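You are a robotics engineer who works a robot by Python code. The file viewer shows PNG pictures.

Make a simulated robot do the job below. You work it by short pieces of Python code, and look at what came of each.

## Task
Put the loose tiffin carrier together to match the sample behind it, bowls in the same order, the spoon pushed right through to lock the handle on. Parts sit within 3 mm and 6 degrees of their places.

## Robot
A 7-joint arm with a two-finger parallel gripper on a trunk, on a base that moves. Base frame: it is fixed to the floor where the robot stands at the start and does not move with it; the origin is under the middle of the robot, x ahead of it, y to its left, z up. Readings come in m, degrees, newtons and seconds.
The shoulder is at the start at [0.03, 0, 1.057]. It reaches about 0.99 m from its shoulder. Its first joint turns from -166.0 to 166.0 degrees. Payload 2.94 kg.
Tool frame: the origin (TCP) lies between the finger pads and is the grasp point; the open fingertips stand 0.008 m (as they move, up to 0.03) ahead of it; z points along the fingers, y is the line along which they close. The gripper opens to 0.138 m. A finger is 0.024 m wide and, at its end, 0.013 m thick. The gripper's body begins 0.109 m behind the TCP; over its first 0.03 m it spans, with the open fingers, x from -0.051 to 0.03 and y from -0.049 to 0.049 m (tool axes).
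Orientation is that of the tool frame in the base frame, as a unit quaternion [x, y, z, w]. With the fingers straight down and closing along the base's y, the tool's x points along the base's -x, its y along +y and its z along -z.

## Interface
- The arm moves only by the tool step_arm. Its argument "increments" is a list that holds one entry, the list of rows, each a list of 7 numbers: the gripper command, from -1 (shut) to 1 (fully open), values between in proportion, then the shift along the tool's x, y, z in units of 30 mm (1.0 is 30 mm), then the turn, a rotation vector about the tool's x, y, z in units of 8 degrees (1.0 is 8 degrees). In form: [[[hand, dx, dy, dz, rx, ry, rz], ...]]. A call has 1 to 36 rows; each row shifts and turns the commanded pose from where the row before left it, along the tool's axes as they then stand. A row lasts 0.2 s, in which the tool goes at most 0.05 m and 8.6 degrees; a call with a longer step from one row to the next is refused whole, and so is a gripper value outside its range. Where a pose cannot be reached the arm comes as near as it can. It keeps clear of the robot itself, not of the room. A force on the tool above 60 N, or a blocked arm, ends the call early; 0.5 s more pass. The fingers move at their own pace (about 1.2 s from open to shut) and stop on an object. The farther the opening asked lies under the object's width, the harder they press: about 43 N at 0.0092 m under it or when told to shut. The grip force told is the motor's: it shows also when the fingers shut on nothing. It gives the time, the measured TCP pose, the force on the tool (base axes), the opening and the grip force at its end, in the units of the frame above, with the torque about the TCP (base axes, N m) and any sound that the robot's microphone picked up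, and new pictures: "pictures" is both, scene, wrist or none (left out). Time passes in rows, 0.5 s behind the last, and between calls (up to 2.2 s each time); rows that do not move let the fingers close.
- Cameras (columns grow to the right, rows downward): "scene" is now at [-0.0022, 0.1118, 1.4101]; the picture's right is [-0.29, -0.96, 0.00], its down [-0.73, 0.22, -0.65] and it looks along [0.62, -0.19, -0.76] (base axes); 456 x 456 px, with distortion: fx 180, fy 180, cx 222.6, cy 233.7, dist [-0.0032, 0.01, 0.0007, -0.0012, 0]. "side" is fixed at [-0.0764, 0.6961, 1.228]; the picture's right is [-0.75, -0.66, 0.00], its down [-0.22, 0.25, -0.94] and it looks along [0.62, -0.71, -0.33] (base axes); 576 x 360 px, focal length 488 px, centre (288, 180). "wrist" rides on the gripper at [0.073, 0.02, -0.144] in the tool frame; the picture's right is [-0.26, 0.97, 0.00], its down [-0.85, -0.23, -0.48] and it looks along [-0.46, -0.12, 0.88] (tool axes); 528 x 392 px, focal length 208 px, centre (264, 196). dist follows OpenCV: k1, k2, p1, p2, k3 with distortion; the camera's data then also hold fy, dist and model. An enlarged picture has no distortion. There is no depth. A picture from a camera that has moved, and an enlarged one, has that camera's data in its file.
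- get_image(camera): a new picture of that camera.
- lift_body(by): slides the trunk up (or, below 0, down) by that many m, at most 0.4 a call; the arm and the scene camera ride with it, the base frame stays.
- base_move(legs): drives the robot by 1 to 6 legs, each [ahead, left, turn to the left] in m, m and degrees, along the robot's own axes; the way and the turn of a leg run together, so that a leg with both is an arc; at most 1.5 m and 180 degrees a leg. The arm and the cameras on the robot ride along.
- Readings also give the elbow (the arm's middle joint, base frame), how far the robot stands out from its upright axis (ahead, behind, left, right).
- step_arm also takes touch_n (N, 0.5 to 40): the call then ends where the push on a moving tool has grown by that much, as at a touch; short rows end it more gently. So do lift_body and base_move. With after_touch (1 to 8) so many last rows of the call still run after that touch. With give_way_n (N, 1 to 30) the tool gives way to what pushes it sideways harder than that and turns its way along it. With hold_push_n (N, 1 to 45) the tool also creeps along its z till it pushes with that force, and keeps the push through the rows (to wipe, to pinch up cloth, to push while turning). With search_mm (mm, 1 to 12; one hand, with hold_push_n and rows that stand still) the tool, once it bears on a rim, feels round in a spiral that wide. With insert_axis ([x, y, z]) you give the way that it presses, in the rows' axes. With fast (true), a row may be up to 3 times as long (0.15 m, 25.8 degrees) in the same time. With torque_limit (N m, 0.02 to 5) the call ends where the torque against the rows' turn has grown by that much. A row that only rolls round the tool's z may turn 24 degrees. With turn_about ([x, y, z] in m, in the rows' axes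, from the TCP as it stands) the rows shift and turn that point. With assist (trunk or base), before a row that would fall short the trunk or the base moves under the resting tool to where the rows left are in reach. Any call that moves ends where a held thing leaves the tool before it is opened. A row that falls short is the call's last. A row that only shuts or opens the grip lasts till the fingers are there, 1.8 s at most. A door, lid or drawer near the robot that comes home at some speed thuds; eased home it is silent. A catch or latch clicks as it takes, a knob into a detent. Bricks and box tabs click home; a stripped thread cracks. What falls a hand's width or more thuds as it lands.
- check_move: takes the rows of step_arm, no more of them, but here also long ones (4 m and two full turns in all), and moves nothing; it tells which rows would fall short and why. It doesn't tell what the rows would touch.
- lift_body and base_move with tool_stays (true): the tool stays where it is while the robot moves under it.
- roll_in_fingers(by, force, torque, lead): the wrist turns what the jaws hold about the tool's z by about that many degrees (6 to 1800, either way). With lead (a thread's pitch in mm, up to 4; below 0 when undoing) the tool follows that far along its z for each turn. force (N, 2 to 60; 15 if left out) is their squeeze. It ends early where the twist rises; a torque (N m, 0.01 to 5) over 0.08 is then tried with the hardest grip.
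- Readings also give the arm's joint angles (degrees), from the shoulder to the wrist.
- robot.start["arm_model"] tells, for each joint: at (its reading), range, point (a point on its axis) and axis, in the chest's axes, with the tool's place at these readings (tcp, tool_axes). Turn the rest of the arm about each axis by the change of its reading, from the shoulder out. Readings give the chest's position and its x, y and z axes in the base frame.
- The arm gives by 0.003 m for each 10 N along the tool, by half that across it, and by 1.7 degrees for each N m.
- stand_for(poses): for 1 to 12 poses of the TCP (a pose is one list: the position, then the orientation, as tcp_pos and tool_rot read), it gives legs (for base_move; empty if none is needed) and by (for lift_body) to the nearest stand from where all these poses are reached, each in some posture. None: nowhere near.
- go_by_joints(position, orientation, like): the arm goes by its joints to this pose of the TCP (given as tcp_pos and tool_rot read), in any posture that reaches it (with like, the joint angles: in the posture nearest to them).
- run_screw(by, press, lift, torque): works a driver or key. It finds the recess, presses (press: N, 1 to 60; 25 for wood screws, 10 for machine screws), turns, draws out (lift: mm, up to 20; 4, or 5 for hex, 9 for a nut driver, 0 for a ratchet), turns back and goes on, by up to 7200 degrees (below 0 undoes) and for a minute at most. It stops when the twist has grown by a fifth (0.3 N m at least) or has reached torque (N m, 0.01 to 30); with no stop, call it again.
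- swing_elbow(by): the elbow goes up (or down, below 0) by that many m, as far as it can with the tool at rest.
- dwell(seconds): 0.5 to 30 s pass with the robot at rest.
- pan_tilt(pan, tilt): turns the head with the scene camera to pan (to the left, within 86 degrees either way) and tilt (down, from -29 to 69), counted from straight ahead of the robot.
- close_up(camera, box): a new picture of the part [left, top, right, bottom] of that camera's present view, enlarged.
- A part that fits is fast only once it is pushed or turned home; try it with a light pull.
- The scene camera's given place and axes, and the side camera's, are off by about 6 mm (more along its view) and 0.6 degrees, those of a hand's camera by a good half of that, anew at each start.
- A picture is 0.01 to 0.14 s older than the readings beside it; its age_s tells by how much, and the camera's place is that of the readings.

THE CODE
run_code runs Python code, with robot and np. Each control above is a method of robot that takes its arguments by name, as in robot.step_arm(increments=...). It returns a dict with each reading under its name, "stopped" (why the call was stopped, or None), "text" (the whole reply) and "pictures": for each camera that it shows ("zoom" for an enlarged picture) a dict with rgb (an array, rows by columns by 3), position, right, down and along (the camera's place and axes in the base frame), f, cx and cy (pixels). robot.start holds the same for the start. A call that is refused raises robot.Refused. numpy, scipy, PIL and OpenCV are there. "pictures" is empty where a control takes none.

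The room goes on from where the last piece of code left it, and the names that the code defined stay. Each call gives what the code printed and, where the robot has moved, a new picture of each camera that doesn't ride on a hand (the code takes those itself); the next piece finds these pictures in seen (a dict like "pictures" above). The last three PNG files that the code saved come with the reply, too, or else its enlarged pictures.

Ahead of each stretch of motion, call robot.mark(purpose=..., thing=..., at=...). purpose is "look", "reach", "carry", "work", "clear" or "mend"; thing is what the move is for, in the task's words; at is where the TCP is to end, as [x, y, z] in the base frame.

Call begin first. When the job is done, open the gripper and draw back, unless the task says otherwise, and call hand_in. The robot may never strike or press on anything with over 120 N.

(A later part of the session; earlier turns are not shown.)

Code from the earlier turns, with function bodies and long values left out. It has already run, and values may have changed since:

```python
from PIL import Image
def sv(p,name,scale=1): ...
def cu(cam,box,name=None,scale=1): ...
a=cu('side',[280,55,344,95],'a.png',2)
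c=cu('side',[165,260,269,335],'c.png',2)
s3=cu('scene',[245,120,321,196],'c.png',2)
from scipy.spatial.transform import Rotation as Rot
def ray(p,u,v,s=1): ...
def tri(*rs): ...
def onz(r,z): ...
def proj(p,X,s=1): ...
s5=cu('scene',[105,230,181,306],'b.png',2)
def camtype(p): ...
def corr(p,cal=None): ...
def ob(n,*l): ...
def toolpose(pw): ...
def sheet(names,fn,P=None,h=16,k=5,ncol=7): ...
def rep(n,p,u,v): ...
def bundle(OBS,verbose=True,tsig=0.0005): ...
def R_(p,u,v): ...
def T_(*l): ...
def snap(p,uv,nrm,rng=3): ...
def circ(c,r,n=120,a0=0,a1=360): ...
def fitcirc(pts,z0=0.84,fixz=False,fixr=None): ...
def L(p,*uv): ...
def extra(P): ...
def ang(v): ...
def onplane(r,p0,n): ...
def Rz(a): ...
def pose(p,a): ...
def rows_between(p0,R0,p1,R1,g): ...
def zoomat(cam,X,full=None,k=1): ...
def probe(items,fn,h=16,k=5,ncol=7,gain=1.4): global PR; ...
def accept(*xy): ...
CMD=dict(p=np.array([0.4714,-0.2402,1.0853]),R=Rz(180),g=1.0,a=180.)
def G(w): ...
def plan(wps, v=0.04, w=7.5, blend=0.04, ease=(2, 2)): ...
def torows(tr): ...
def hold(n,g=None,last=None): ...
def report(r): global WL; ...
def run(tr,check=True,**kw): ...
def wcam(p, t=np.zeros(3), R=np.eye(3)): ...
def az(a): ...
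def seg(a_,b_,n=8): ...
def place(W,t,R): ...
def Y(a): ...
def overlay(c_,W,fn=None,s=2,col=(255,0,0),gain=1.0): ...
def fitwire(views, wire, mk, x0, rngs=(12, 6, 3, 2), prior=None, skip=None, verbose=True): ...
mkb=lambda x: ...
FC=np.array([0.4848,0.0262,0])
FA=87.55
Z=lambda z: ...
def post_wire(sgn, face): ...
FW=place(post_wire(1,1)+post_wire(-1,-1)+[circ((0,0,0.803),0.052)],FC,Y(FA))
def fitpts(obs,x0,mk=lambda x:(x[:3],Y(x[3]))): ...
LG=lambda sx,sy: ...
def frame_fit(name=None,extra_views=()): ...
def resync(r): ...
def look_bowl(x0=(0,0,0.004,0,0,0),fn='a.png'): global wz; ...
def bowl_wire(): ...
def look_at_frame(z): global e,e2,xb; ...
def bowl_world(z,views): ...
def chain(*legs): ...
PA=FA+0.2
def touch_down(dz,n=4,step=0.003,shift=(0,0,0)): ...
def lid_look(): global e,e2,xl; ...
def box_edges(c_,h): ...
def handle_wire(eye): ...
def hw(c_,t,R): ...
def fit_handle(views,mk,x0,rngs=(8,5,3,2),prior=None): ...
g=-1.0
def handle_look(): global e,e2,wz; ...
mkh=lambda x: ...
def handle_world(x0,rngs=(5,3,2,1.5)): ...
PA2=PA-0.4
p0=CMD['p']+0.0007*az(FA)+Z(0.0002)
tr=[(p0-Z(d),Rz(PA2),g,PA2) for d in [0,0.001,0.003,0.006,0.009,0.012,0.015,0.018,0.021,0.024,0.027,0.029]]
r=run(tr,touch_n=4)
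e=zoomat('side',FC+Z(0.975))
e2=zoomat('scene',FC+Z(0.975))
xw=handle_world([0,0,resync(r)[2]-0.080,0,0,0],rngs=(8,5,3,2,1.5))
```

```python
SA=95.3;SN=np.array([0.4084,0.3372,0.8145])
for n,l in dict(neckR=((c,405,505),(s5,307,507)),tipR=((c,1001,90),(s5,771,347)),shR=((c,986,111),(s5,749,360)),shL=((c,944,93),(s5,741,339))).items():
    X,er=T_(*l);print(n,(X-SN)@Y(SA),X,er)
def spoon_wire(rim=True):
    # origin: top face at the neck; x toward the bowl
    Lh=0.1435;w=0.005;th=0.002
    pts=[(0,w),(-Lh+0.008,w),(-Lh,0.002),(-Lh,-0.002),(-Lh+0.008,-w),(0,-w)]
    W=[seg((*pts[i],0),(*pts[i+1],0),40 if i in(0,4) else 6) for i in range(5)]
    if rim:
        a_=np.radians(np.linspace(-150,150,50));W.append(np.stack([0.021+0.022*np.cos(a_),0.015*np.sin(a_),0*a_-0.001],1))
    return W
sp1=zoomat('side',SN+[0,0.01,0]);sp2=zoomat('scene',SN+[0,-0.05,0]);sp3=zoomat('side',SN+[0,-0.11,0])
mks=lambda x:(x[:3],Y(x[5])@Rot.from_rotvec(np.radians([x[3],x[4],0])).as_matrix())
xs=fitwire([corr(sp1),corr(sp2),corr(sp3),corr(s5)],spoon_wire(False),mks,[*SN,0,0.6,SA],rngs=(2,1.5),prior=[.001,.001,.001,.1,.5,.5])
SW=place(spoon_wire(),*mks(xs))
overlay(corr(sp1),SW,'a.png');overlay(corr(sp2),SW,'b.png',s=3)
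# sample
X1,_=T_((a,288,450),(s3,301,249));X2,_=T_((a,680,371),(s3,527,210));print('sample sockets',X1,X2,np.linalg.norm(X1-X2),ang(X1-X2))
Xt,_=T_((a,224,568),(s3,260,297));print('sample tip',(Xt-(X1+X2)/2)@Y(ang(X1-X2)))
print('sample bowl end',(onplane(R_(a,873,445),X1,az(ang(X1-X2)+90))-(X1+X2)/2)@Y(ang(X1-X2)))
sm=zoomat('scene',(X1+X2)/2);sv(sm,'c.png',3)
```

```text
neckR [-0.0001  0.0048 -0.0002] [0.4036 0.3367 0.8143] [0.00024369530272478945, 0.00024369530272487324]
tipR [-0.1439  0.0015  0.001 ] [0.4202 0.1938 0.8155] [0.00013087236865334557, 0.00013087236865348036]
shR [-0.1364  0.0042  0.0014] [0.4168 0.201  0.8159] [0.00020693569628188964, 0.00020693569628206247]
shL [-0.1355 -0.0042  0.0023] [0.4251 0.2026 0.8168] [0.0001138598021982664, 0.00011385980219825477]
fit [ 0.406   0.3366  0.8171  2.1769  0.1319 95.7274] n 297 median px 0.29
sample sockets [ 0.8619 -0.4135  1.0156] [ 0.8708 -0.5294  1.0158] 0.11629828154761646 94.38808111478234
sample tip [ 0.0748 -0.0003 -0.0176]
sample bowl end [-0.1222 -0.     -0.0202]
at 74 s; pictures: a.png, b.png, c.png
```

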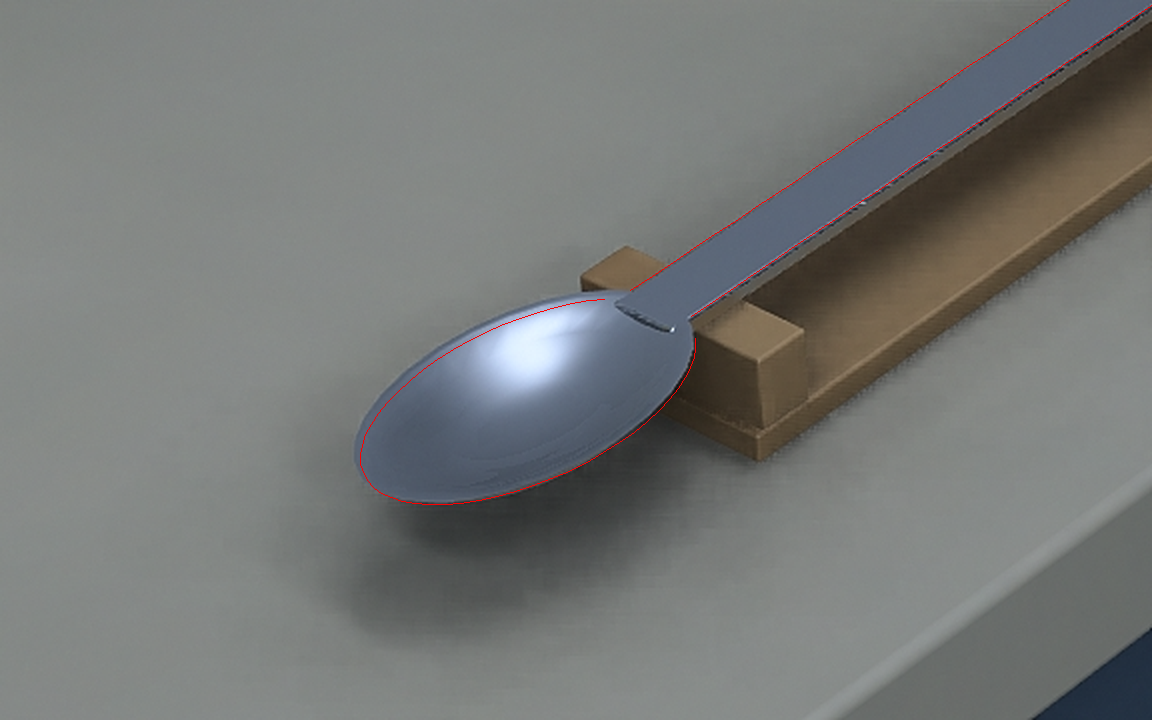

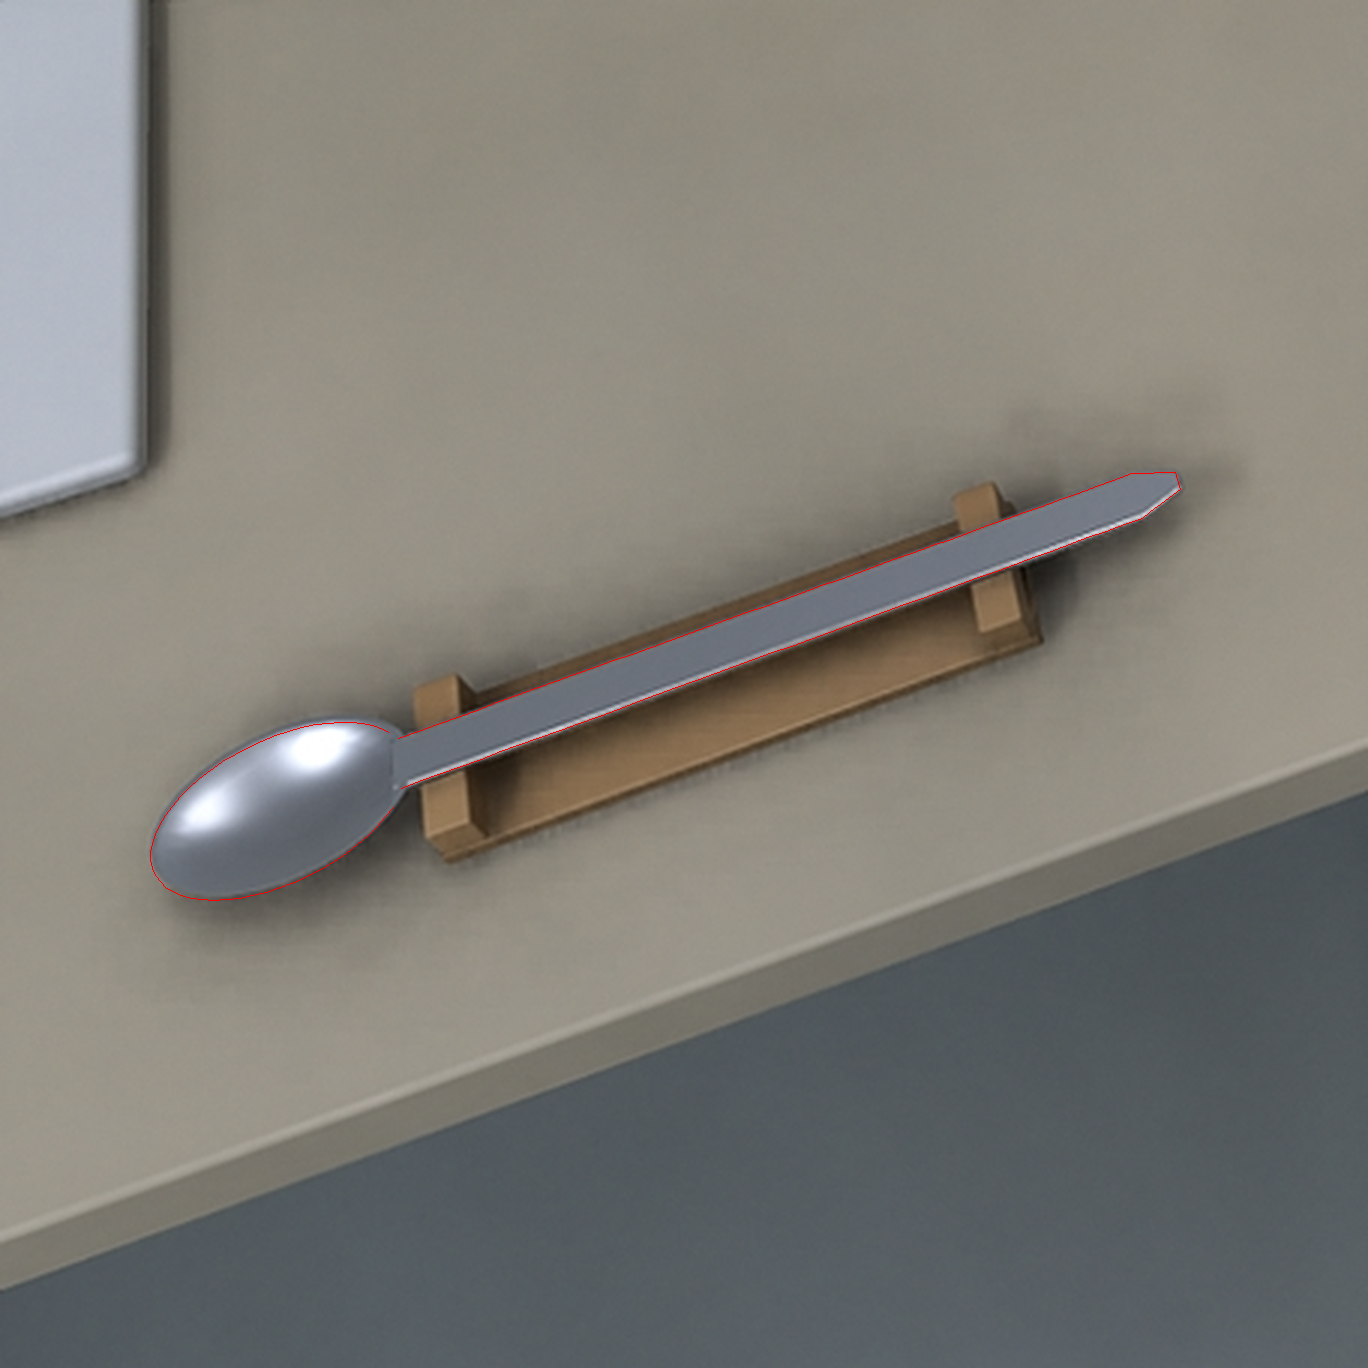

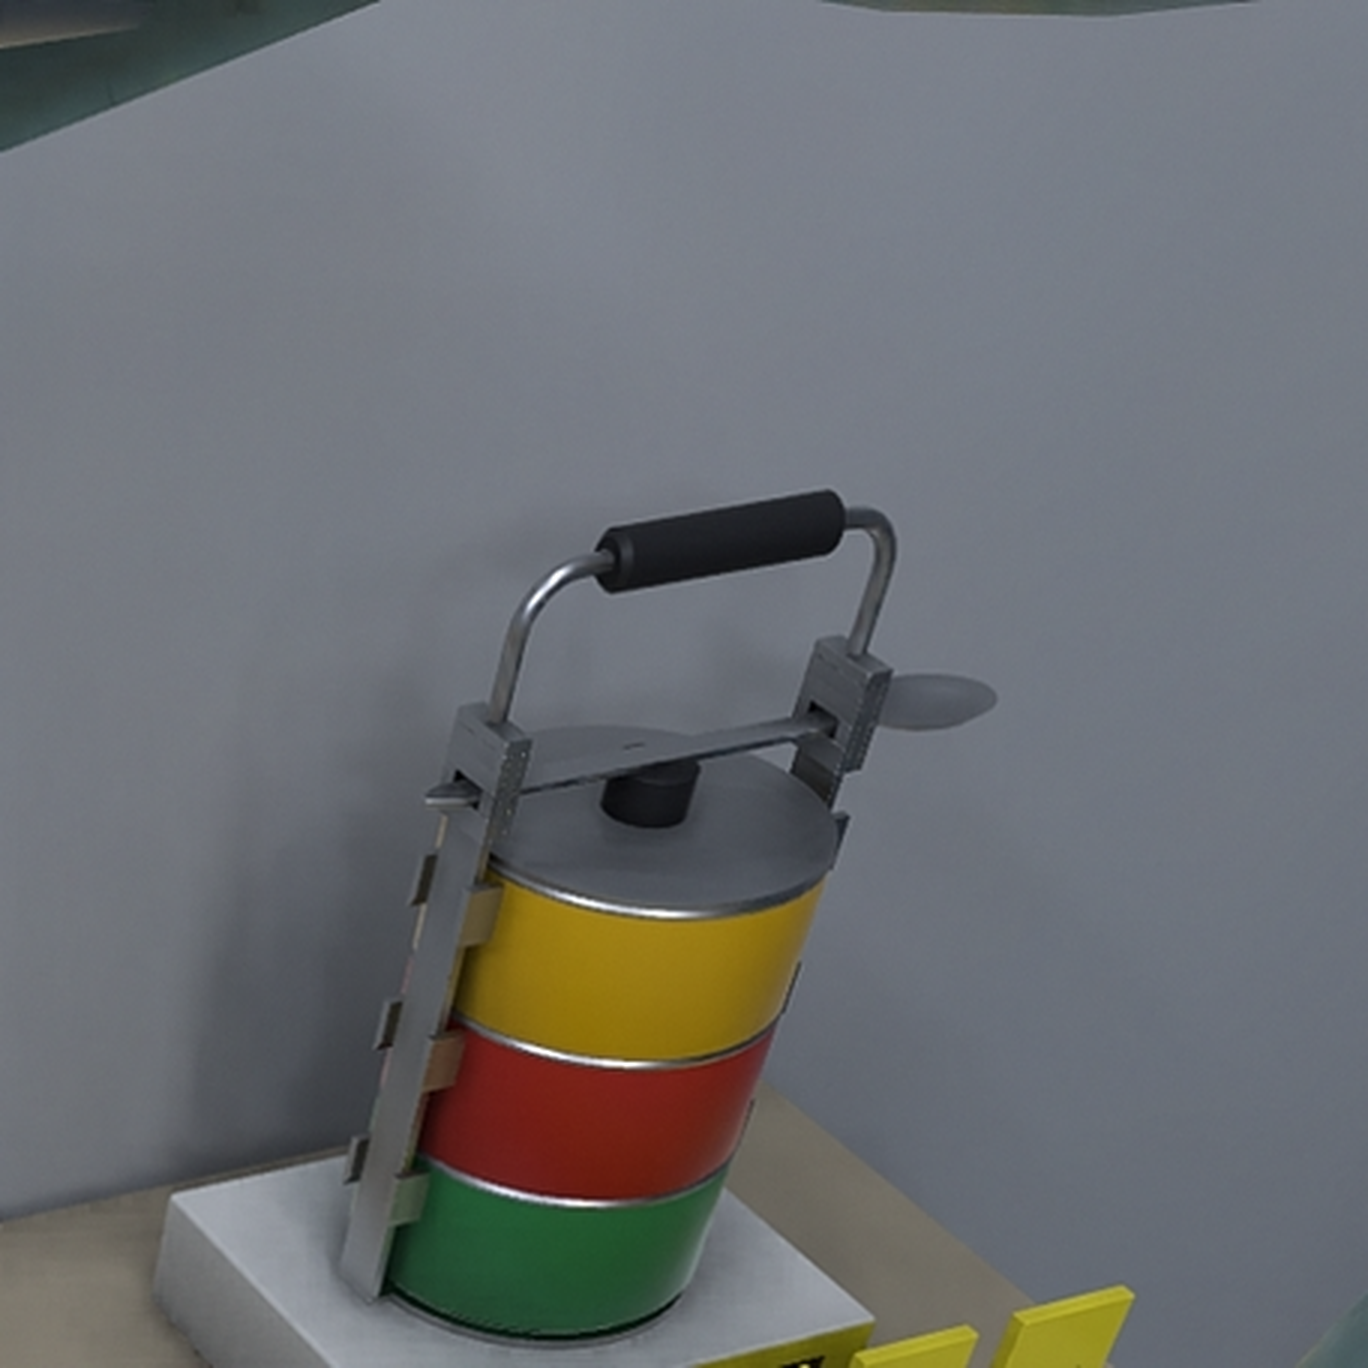

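```python
def spoon_wire(rim=True):
    Lh=0.1435;w=0.0045
    pts=[(0,w),(-Lh+0.008,w),(-Lh,0.0018),(-Lh,-0.0018),(-Lh+0.008,-w),(0,-w)]
    W=[seg((*pts[i],0),(*pts[i+1],0),40 if i in(0,4) else 6) for i in range(5)]
    if rim:
        a_=np.radians(np.linspace(-150,150,50));W.append(np.stack([0.0205+0.023*np.cos(a_),0.015*np.sin(a_),0*a_-0.001],1))
    return W
xs=fitwire([corr(sp1),corr(sp2),corr(sp3),corr(s5)],spoon_wire(True),mks,[*SN,0,0.6,SA],rngs=(2,1.5),prior=[.001,.001,.001,.02,.5,.5])
SW=place(spoon_wire(),*mks(xs))
def crop_overlay(c_,W,X,hw_,hh,s,gain=1.3):
    u,v=proj(c_,X)[0];im=overlay(c_,W,None,s=s,gain=gain)
    return im.crop((int((u-hw_)*s),int((v-hh)*s),int((u+hw_)*s),int((v+hh)*s)))
def stack(ims,fn,horiz=False):
    if horiz:
        S=Image.new('RGB',(sum(i.width for i in ims),max(i.height for i in ims)));o=0
        for i in ims:S.paste(i,(o,0));o+=i.width
    else:
        S=Image.new('RGB',(max(i.width for i in ims),sum(i.height for i in ims)));o=0
        for i in ims:S.paste(i,(0,o));o+=i.height
    S.save(fn)
stack([overlay(corr(sp3),SW),overlay(corr(sp1),SW)],'a.png')
SC=(X1+X2)/2-Z(0.0275);SAa=ang(X1-X2)
mkS=lambda x:(x[:3],Y(x[3]))
xS=fit_handle([corr(a),corr(sm),corr(s3)],mkS,[*SC,SAa],rngs=(2,1.5));tS,RS=mkS(xS)
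mkSS=lambda x:(tS+RS@x[:3],RS@Y(180))
xSS=fitwire([corr(a),corr(sm),corr(s3)],spoon_wire(),mkSS,[-0.0687,0,0.011],rngs=(3,2,1.5),prior=[.003,.0001,.0002])
WS=place(spoon_wire(),*mkSS(np.array([-0.0687,0,0.011])))
stack([crop_overlay(corr(sm),WS+hw(corr(sm),tS,RS),tS+RS@[-0.02,0,0.012],110,45,6),crop_overlay(corr(a),WS+hw(corr(a),tS,RS),tS+RS@[-0.02,0,0.012],200,75,3)],'b.png')
stack([crop_overlay(corr(sm),[],tS+RS@[-0.02,0,0.012],110,45,6),crop_overlay(corr(a),[],tS+RS@[-0.02,0,0.012],200,75,3)],'c.png')
```

```text
fit [ 0.4079  0.3373  0.815   0.0006  0.6421 95.2875] n 304 median px 0.32
fit [ 0.8663 -0.4716  0.988  94.3419] n 496 median px 0.47
fit [-0.07   -0.001   0.0097] n 259 median px 0.43
at 74 s; pictures: a.png, b.png, c.png
```

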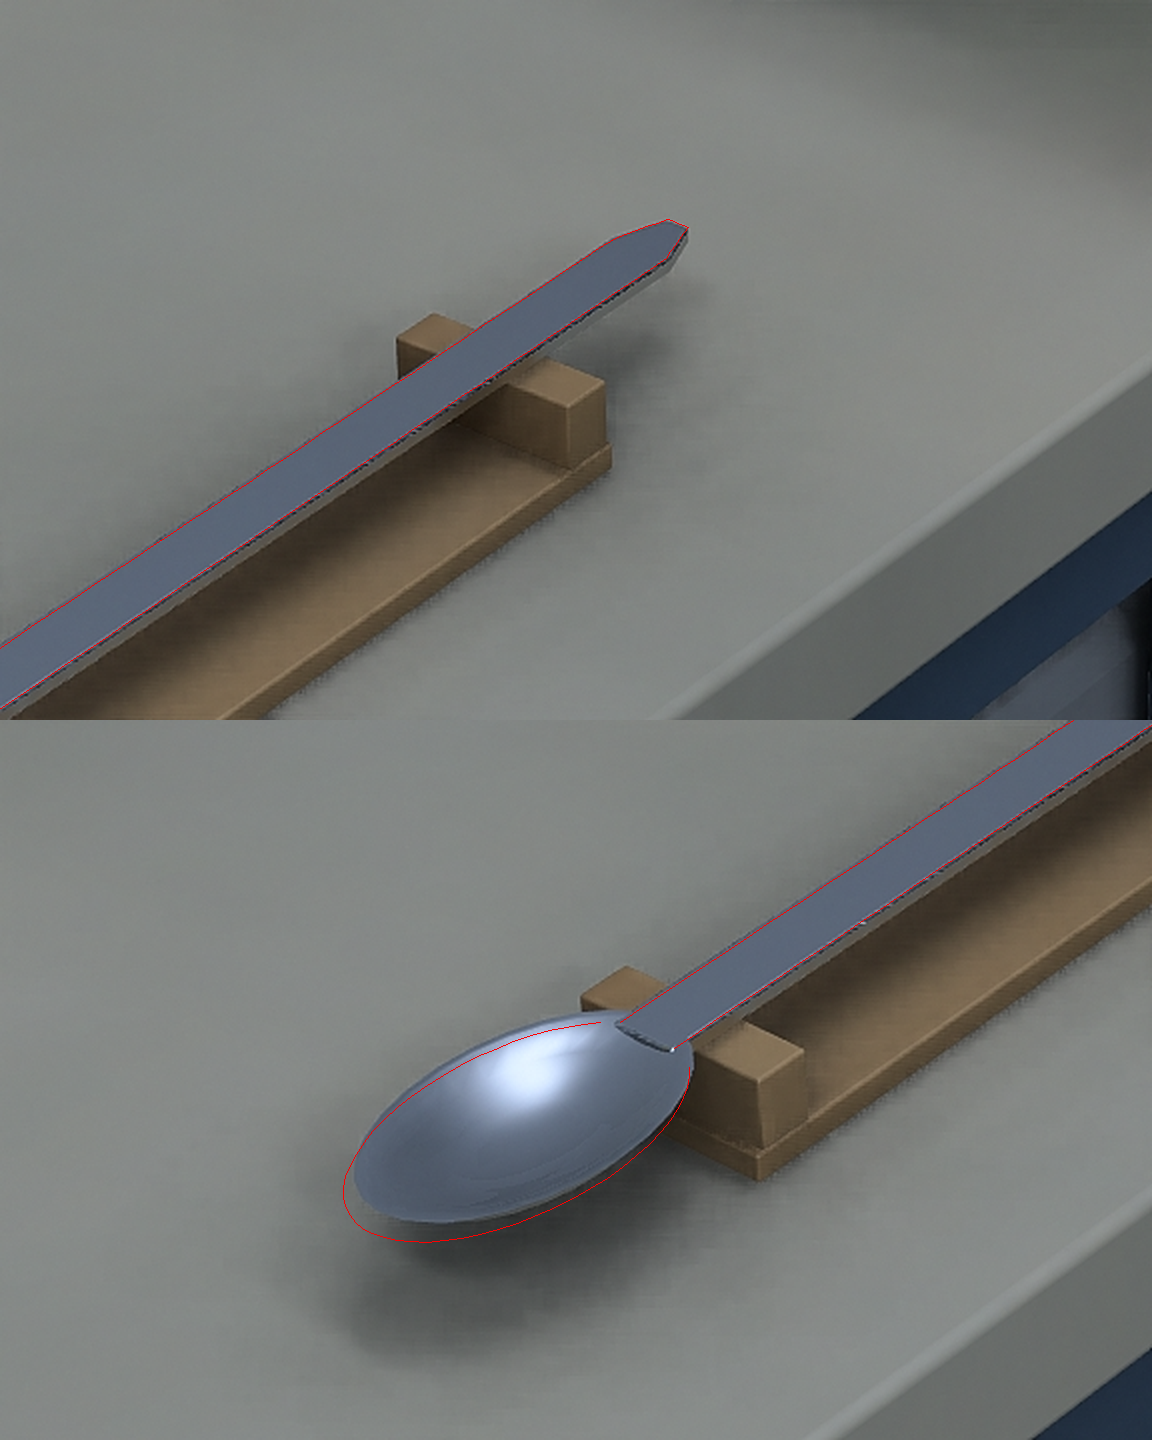

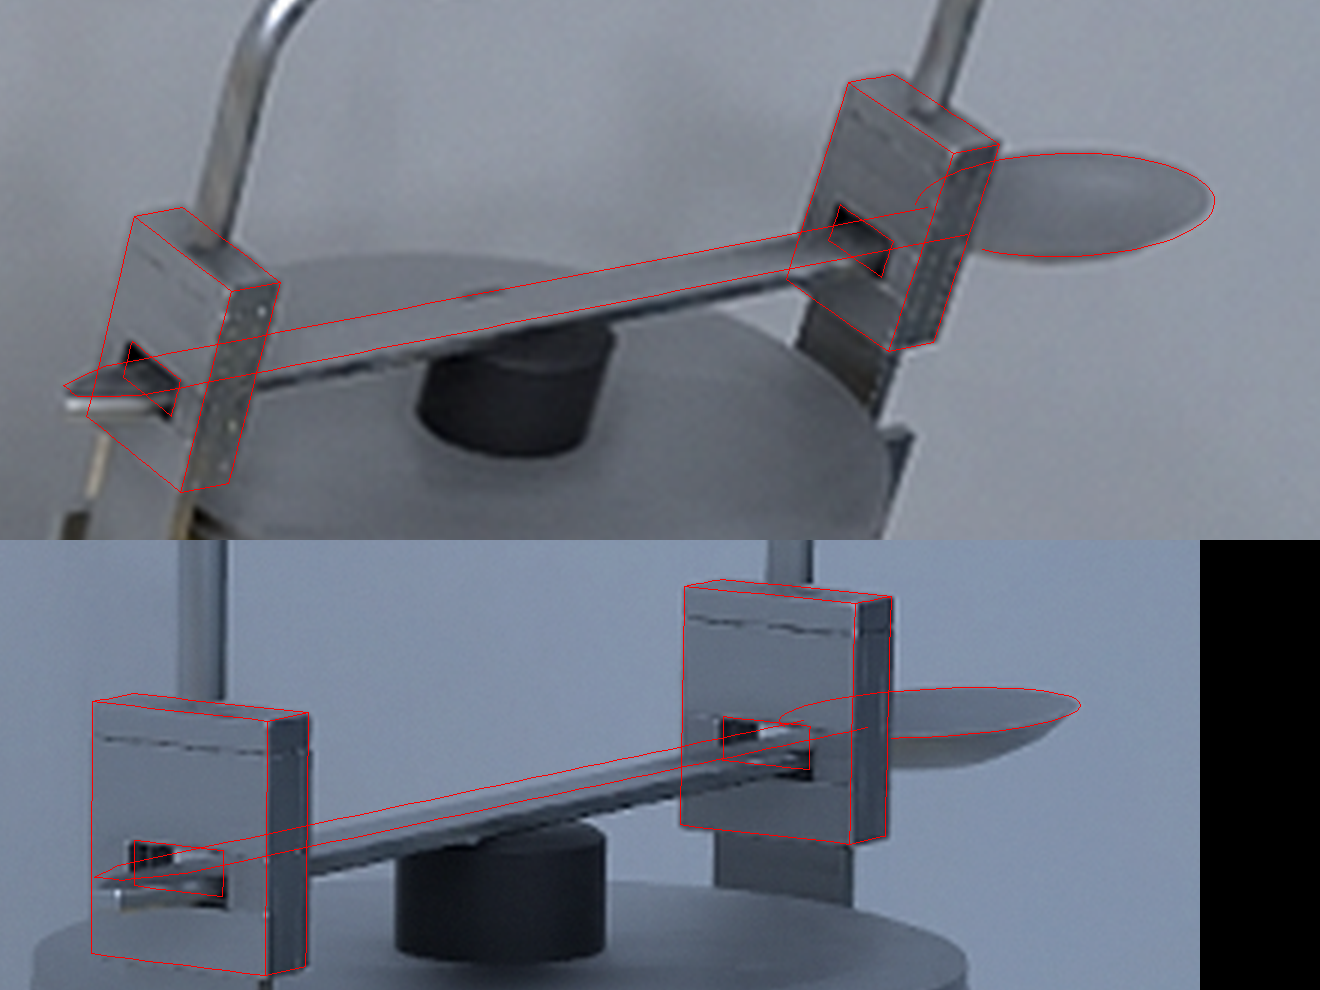

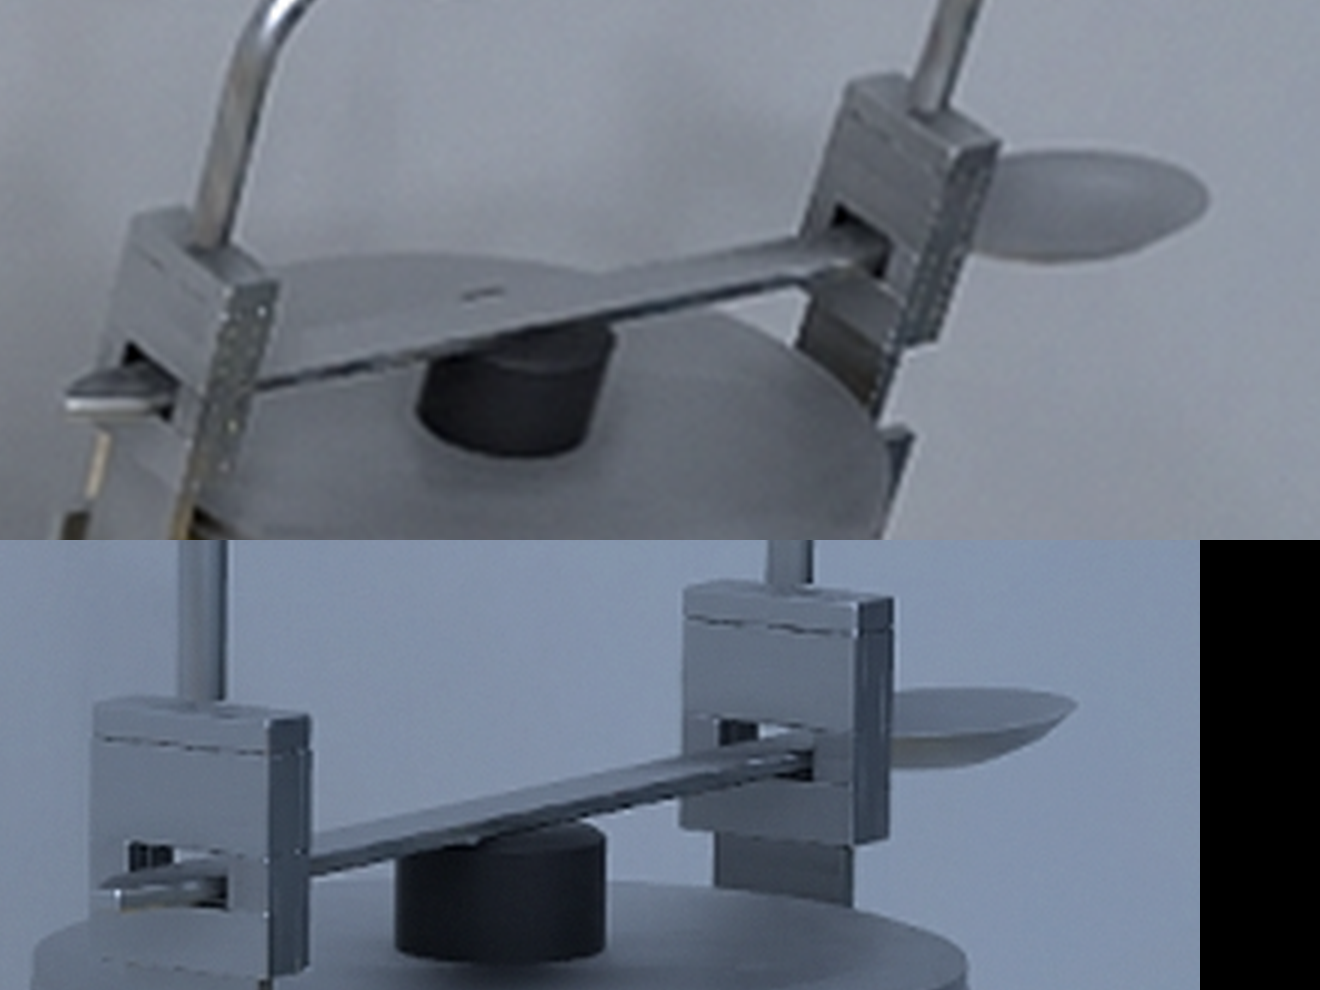

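```python
def spoon_wire(rim=True):
    Lh=0.1432;w=0.0045
    pts=[(0,w),(-Lh+0.008,w),(-Lh,0.0018),(-Lh,-0.0018),(-Lh+0.008,-w),(0,-w)]
    W=[seg((*pts[i],0),(*pts[i+1],0),40 if i in(0,4) else 6) for i in range(5)]
    if rim:
        a_=np.radians(np.linspace(-150,150,50));W.append(np.stack([0.020+0.022*np.cos(a_),0.015*np.sin(a_),0*a_+0.001],1))
    return W
def Rl(a_,lean): return Rz(a_)@Rot.from_euler('y',-lean,degrees=True).as_matrix()
print(Rl(95.3,20))
def with_lean(tr,l0,l1,s0=0.1,s1=0.8):
    n=len(tr);out=[]
    for i,(p,R,g_,a_) in enumerate(tr):
        s=np.clip(((i+1)/n-s0)/(s1-s0),0,1);s=s*s*(3-2*s);out.append((p,Rl(a_,l0+(l1-l0)*s),g_,a_))
    return out
gn=G(0.052);LEAN=20.
SG=np.array([0.4061,0.3572,0.815])-0.023*Rl(SA,LEAN)[:,2]
sav=dict(CMD)
tr1=hold(1,gn);CMD['g']=gn
tr1+=plan([(np.r_[CMD['p'][:2],1.058],CMD['a'],gn)],ease=(1,0))
CMD.update(p=tr1[-1][0])
tr2=with_lean(plan([(FC+[0,0.03,1.072],88,gn),((0.468,0.15,1.05),90,gn),(SG+Z(0.08),SA,gn),(SG,SA,gn)],blend=[0.02,0.04,0.045],ease=(1,3)),0,LEAN)
CMD.update(sav)
print(len(tr1),len(tr2),robot.check_move(increments=[torows(tr1+tr2)])['text'])
robot.mark(purpose='clear',thing='handle',at=tr1[-1][0].tolist())
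r=run(tr1)
robot.mark(purpose='reach',thing='spoon',at=SG.tolist())
r=run(tr2)
SW=place(spoon_wire(),*mks(xs))
wz=cu('wrist',[185,140,385,288]);overlay(corr(wz),SW,'a.png')
e=zoomat('side',SG-Z(0.01),k=1.2);overlay(corr(e),SW,'b.png')
```

```text
[[-0.0868  0.9957  0.0316]
 [ 0.9357  0.0924 -0.3406]
 [-0.342   0.     -0.9397]]
3 14 every row is in reach
t 75.6 stopped None | F [-0.2, -0.5, 0.0] M [0.02, 0.02, 0.02] | grip 0.0521 0.1 | j [-39.1, -6.2, -32.1, 115.4, -3.6, 69.8, 101.0] chest [0.1118, -0.0006, 1.0569]
 cmd [0.4835 0.026  1.058 ] 87.35 read-cmd mm [-1.   0.8 -0.9] cam-cmd [-0.3 -0.5 -0.1] rot [0.   0.   0.06] [-0.08 -0.02 -0.01]
 extra {"joints allow a turn about the tool's z of": [30.0, -330.0]}
t 78.7 stopped None | F [-0.1, -0.6, 0.0] M [0.02, 0.02, 0.02] | grip 0.0521 0.0 | j [-67.3, 39.2, -8.9, 96.2, -6.7, 61.5, 148.3] chest [0.1119, -0.0005, 1.0566]
 cmd [0.4054 0.365  0.8366] 95.3 read-cmd mm [ 0.2 -0.5 -0.9] cam-cmd [ 0.5 -0.9 -0.6] rot [-0.15  0.16 -0.14] [-0.07  0.06 -0.06]
 extra {"joints allow a turn about the tool's z of": [60.0, -360.0]}
at 79 s; pictures: scene, side, a.png, b.png
```

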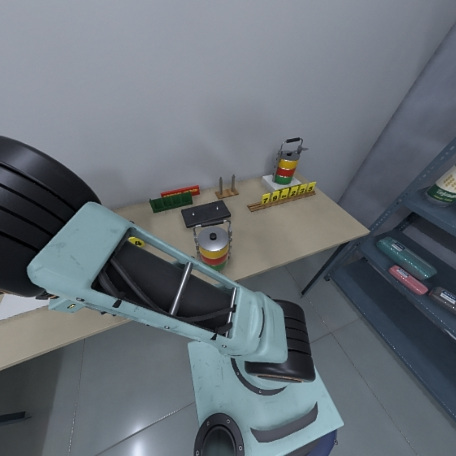

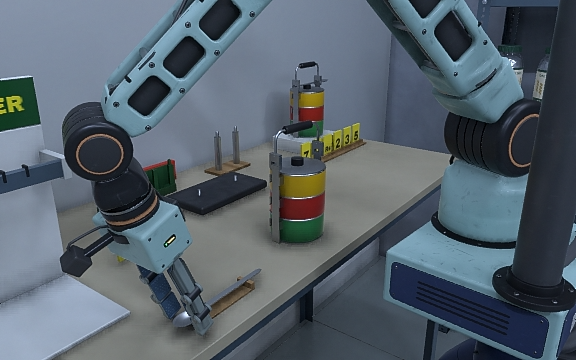

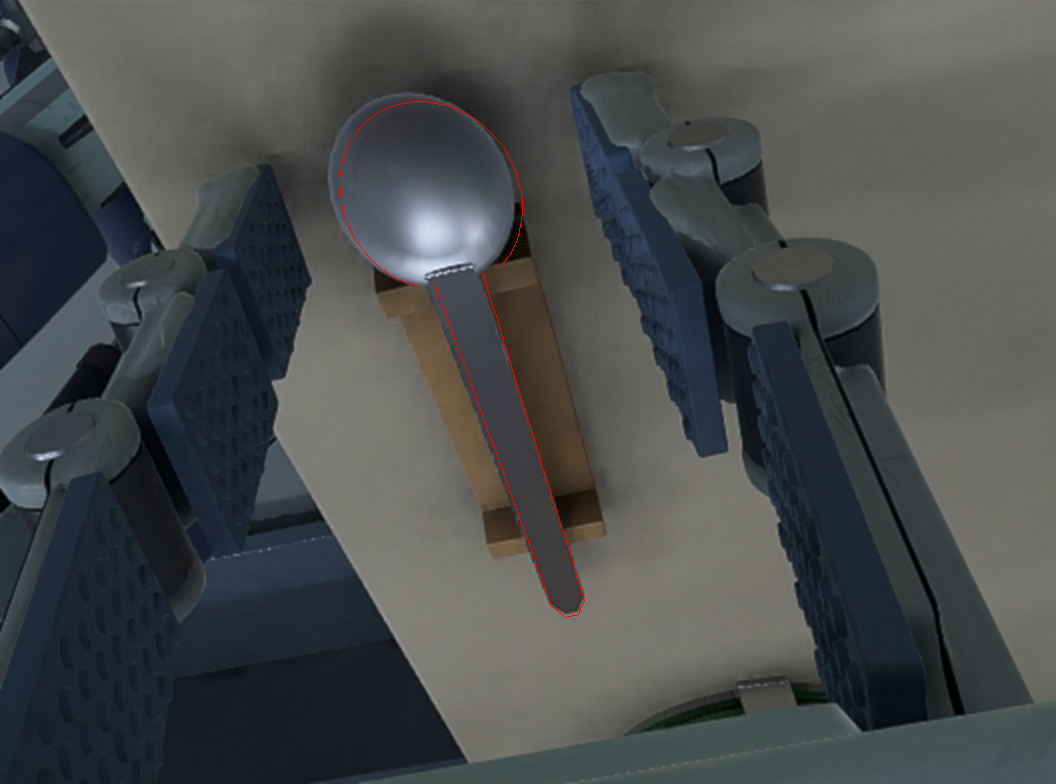

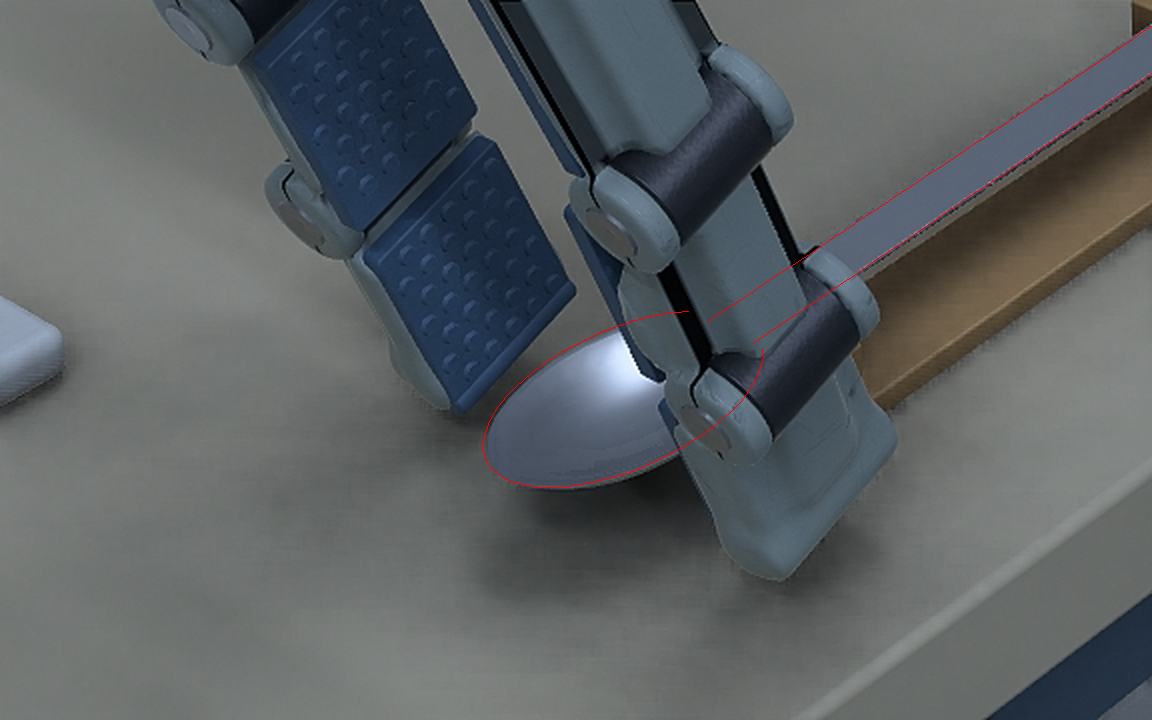

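```python
RS0=Rl(0,LEAN).T   # spoon axes in the tool frame, nominal
def mkst(x):
    R=RS0@Rot.from_rotvec(np.radians(x[3:6])).as_matrix()
    return np.array([0,0,0.023])+RS0@x[:3]-R@np.array([0.020,0,0]),R
def spoon_in_hand(x0,rngs=(8,5,3,2,1.5),prior=[.002,.002,.0005,.2,.3,1],fn='a.png'):
    global wz
    wz=cu('wrist',[185,140,385,288])
    x=fitwire([wcam(wz)],spoon_wire(),mkst,np.array(x0,float),rngs=rngs,prior=prior)
    overlay(wcam(wz),place(spoon_wire(),*mkst(x)),fn);return x
xt=spoon_in_hand([0.001,0.001,0.0005,0,0.6,0])
tgt=CMD['p']+CMD['R']@RS0@np.array([xt[0]*0.7,xt[1],0])
tr=[(tgt,CMD['R'],G(0.042),CMD['a'])];tr+=hold(1,-1.0,tr[-1])
r=run(tr);g=-1.0
xt=spoon_in_hand([0.0005,0,xt[2],0,xt[4],0])
e=zoomat('side',SG+[0,-0.07,-0.01],k=1.4);overlay(corr(e),SW,'b.png')
```

```text
fit [ 0.0044  0.0015  0.0017 -0.0045  0.355   0.4681] n 124 median px 0.49
t 79.5 stopped None | F [0.3, 0.9, 0.8] M [0.03, -0.01, 0.01] | grip 0.0292 43.1 | j [-67.5, 39.3, -8.8, 95.9, -6.6, 61.7, 148.6] chest [0.1119, -0.0006, 1.0566]
 cmd [0.4036 0.3679 0.8366] 95.3 read-cmd mm [ 0.1 -0.9 -0. ] cam-cmd [ 1.6 -1.7  0.3] rot [-0.06  0.11  0.03] [-0.02  0.    0.02]
 extra {"joints allow a turn about the tool's z of": [60.0, -360.0]}
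fit [ 0.0017 -0.0002  0.0019 -0.0139  0.2859  0.0265] n 114 median px 0.51
at 80 s; pictures: scene, side, a.png, b.png
```

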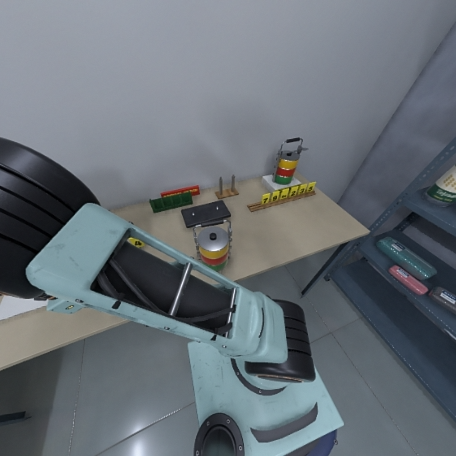

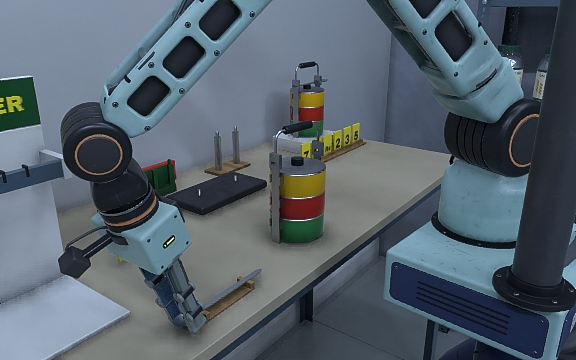

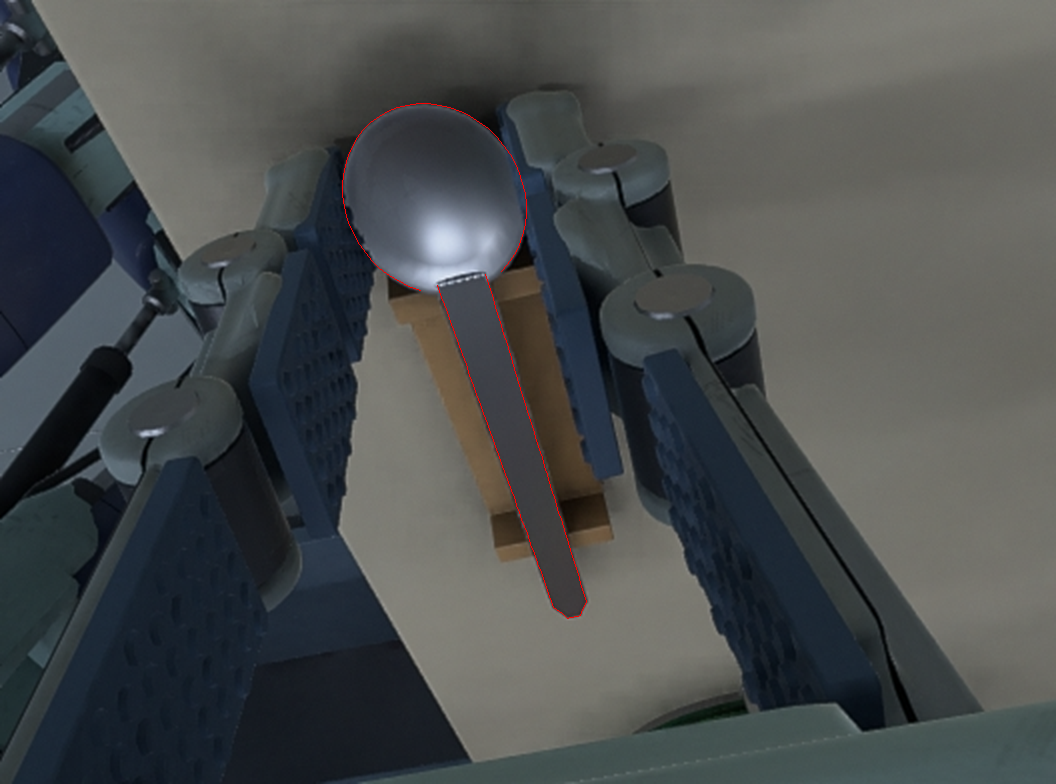

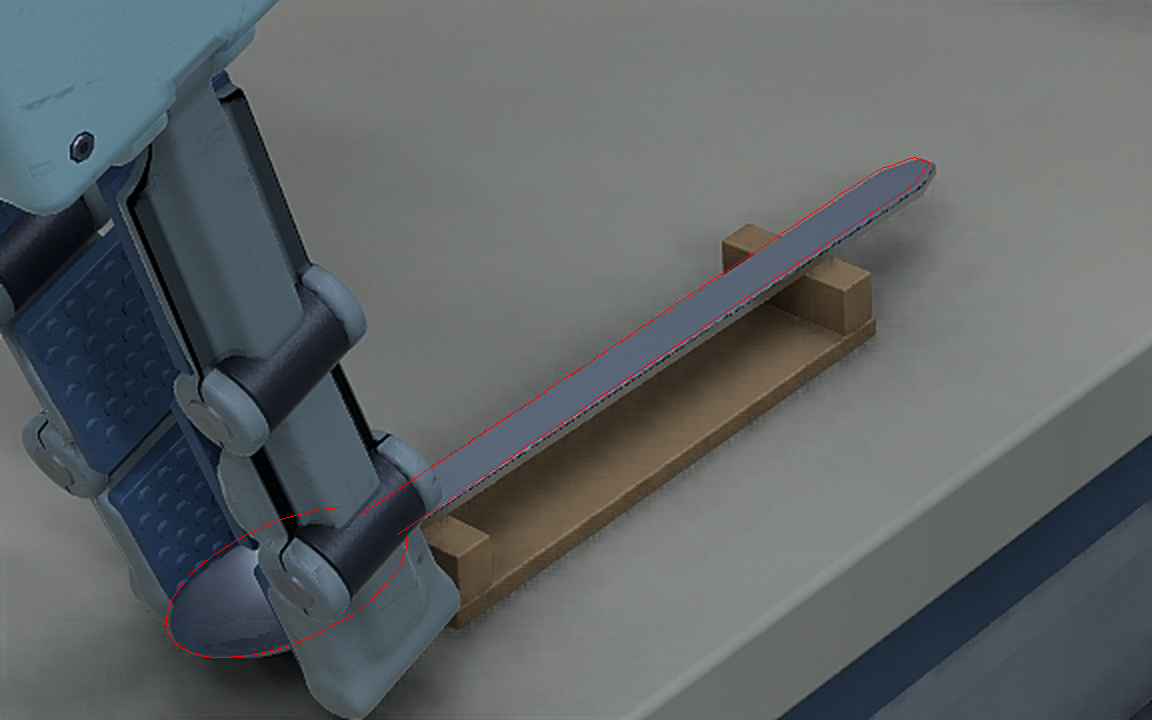

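```python
U=az(FA);AI=FA+180
def tcp_for_tip(s,lat=0,z=0.959,R=None,x=None):
    R=Rl(AI,LEAN) if R is None else R
    t,Rs=mkst(xt if x is None else x);tip=t+Rs@[-0.1432,0,0]
    return FC+s*U+lat*az(FA+90)+Z(z)-R@tip
PRE=tcp_for_tip(-0.082);print(PRE)
robot.mark(purpose='carry',thing='spoon',at=PRE.tolist())
r=run(with_lean(plan([(CMD['p']+Z(0.025),CMD['a'],g)],v=0.01,ease=(2,0)),LEAN,LEAN))
xt1=spoon_in_hand(xt,prior=[.001,.001,.0005,.2,1,1])
```

```text
[ 0.4743 -0.225   0.9779]
t 80.7 stopped None | F [0.5, -0.7, -0.2] M [-0.02, 0.0, 0.0] | grip 0.0292 43.2 | j [-67.7, 37.1, -9.0, 95.3, -6.6, 64.5, 148.1] chest [0.1119, -0.0005, 1.0566]
 cmd [0.4036 0.3679 0.8616] 95.3 read-cmd mm [ 0.2 -0.5 -1.7] cam-cmd [ 1.  -0.6 -0.5] rot [ 0.03  0.02 -0.04] [ 0.02  0.07 -0.08]
 extra {"joints allow a turn about the tool's z of": [60.0, -360.0]}
fit [ 0.0014 -0.      0.002  -0.0129  0.1548 -0.0471] n 117 median px 0.61
at 81 s; pictures: scene, side, a.png
```

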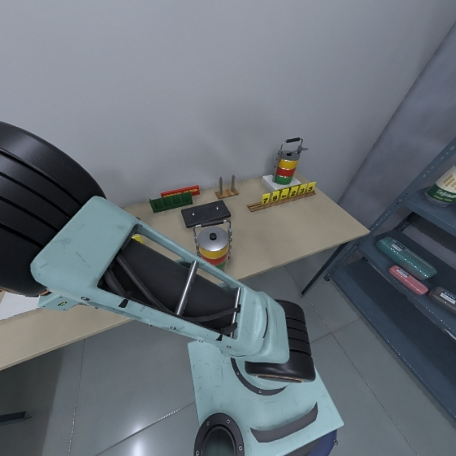

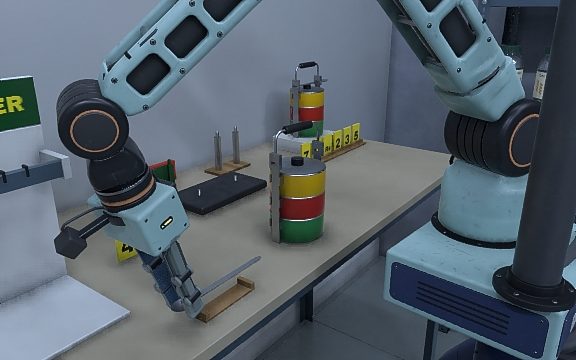

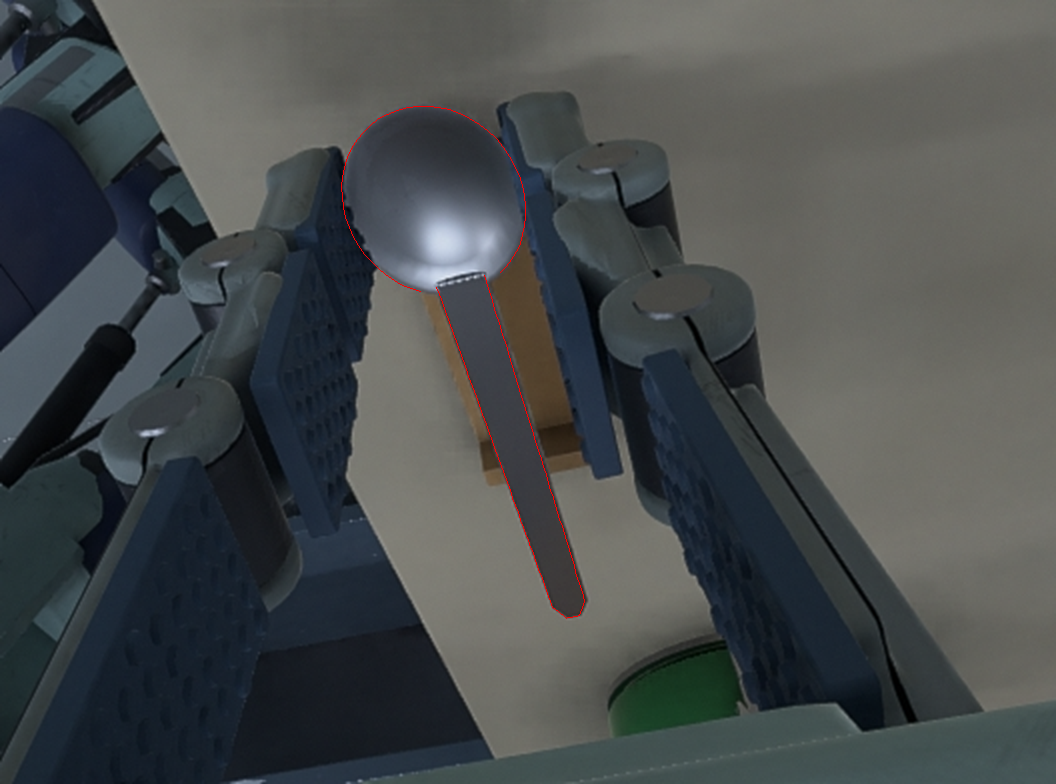

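```python
tr=with_lean(plan([((0.45,0.29,1.02),125,g),((0.53,0.13,1.085),160,g),((0.54,-0.08,1.085),205,g),((PRE[0]+0.004,PRE[1]-0.012,1.005),255,g),(PRE,AI,g)],v=0.038,w=7.8,blend=[0.07,0.07,0.07,0.02],ease=(2,3)),LEAN,LEAN)
ts,Rs=mkst(xt);pts=np.array([ts+Rs@[x_,0,0] for x_ in np.linspace(-0.143,0.042,20)]+[[sx*.014,sy*.04,z_] for sx in(1,-1) for sy in(1,-1) for z_ in(0.03,-0.03)])
def clr(p,R):
    W=pts@R.T+p;dr=np.maximum(np.linalg.norm(W[:,:2]-FC[:2],axis=1)-0.064,0);dz=np.maximum(W[:,2]-1.023,0);return round(float(np.hypot(dr,dz).min()),3)
print(len(tr),[clr(q[0],q[1]) for q in tr])
print(robot.check_move(increments=[torows(tr)])['text'])
```

```text
26 [0.114, 0.1, 0.085, 0.076, 0.072, 0.073, 0.081, 0.081, 0.052, 0.032, 0.025, 0.029, 0.029, 0.029, 0.028, 0.025, 0.029, 0.043, 0.062, 0.07, 0.054, 0.042, 0.035, 0.026, 0.02, 0.018]
every row is in reach
at 81 s; pictures: scene, side
```

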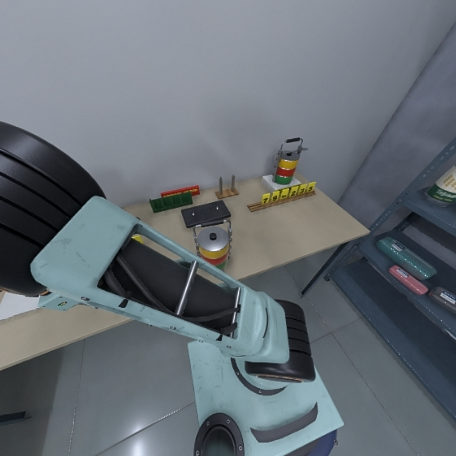

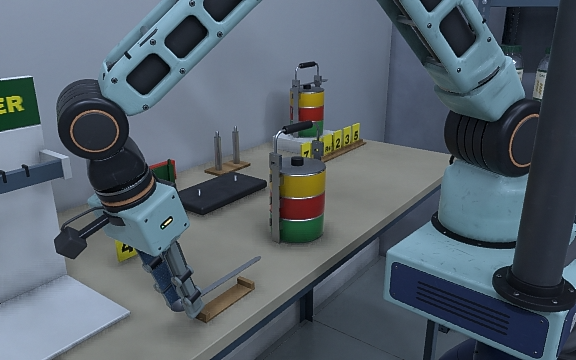

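```python
r=run(tr)
mksw=lambda x:(FC+Y(FA)@x[:3]+0.1432*(Y(AI)@Rot.from_rotvec(np.radians(x[3:6])).as_matrix())[:,0],Y(AI)@Rot.from_rotvec(np.radians(x[3:6])).as_matrix())
def spoon_pred():
    tw,Rw=toolpose(WL);t,R=mkst(xt);t=resync(r)+Rw@t;R=Rw@R
    return np.r_[(t-0.1432*R[:,0]-FC)@Y(FA),np.degrees(Rot.from_matrix(Y(AI).T@R).as_rotvec())]
if not r['stopped']:
    xt1=spoon_in_hand(xt,rngs=(3,2,1.5),prior=[.001,.001,.0005,.2,1,1])
    x0=spoon_pred();print(x0)
    e=zoomat('side',FC-0.08*U+Z(0.96));e2=zoomat('scene',FC-0.06*U+Z(0.96))
    SW=place(spoon_wire(),*mksw(x0))
    overlay(corr(e),SW+hw(corr(e),*mkh(xw)),'b.png');overlay(corr(e2),SW+hw(corr(e2),*mkh(xw)),'c.png',s=3)
```

```text
t 86.4 stopped None | F [1.5, -1.7, -0.5] M [0.01, 0.0, 0.01] | grip 0.0292 43.2 | j [-79.3, -51.3, -92.7, 104.7, -32.5, 78.9, -92.2] chest [0.1118, -0.0006, 1.0565]
 cmd [ 0.4743 -0.225   0.9779] 267.55 read-cmd mm [-0.3  2.2  0.1] cam-cmd [ 1.   1.3 -0.5] rot [-0.37  0.05 -0.09] [-0.33  0.04 -0.14]
 extra {"joints allow a turn about the tool's z of": [300.0, -100.0]}
fit [ 0.0016 -0.0003  0.0019 -0.0442  0.1295  0.1408] n 93 median px 0.34
[-0.0804 -0.0006  0.9578 -0.0435 -0.05   -0.1087]
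at 86 s; pictures: scene, side, a.png, b.png, c.png
```

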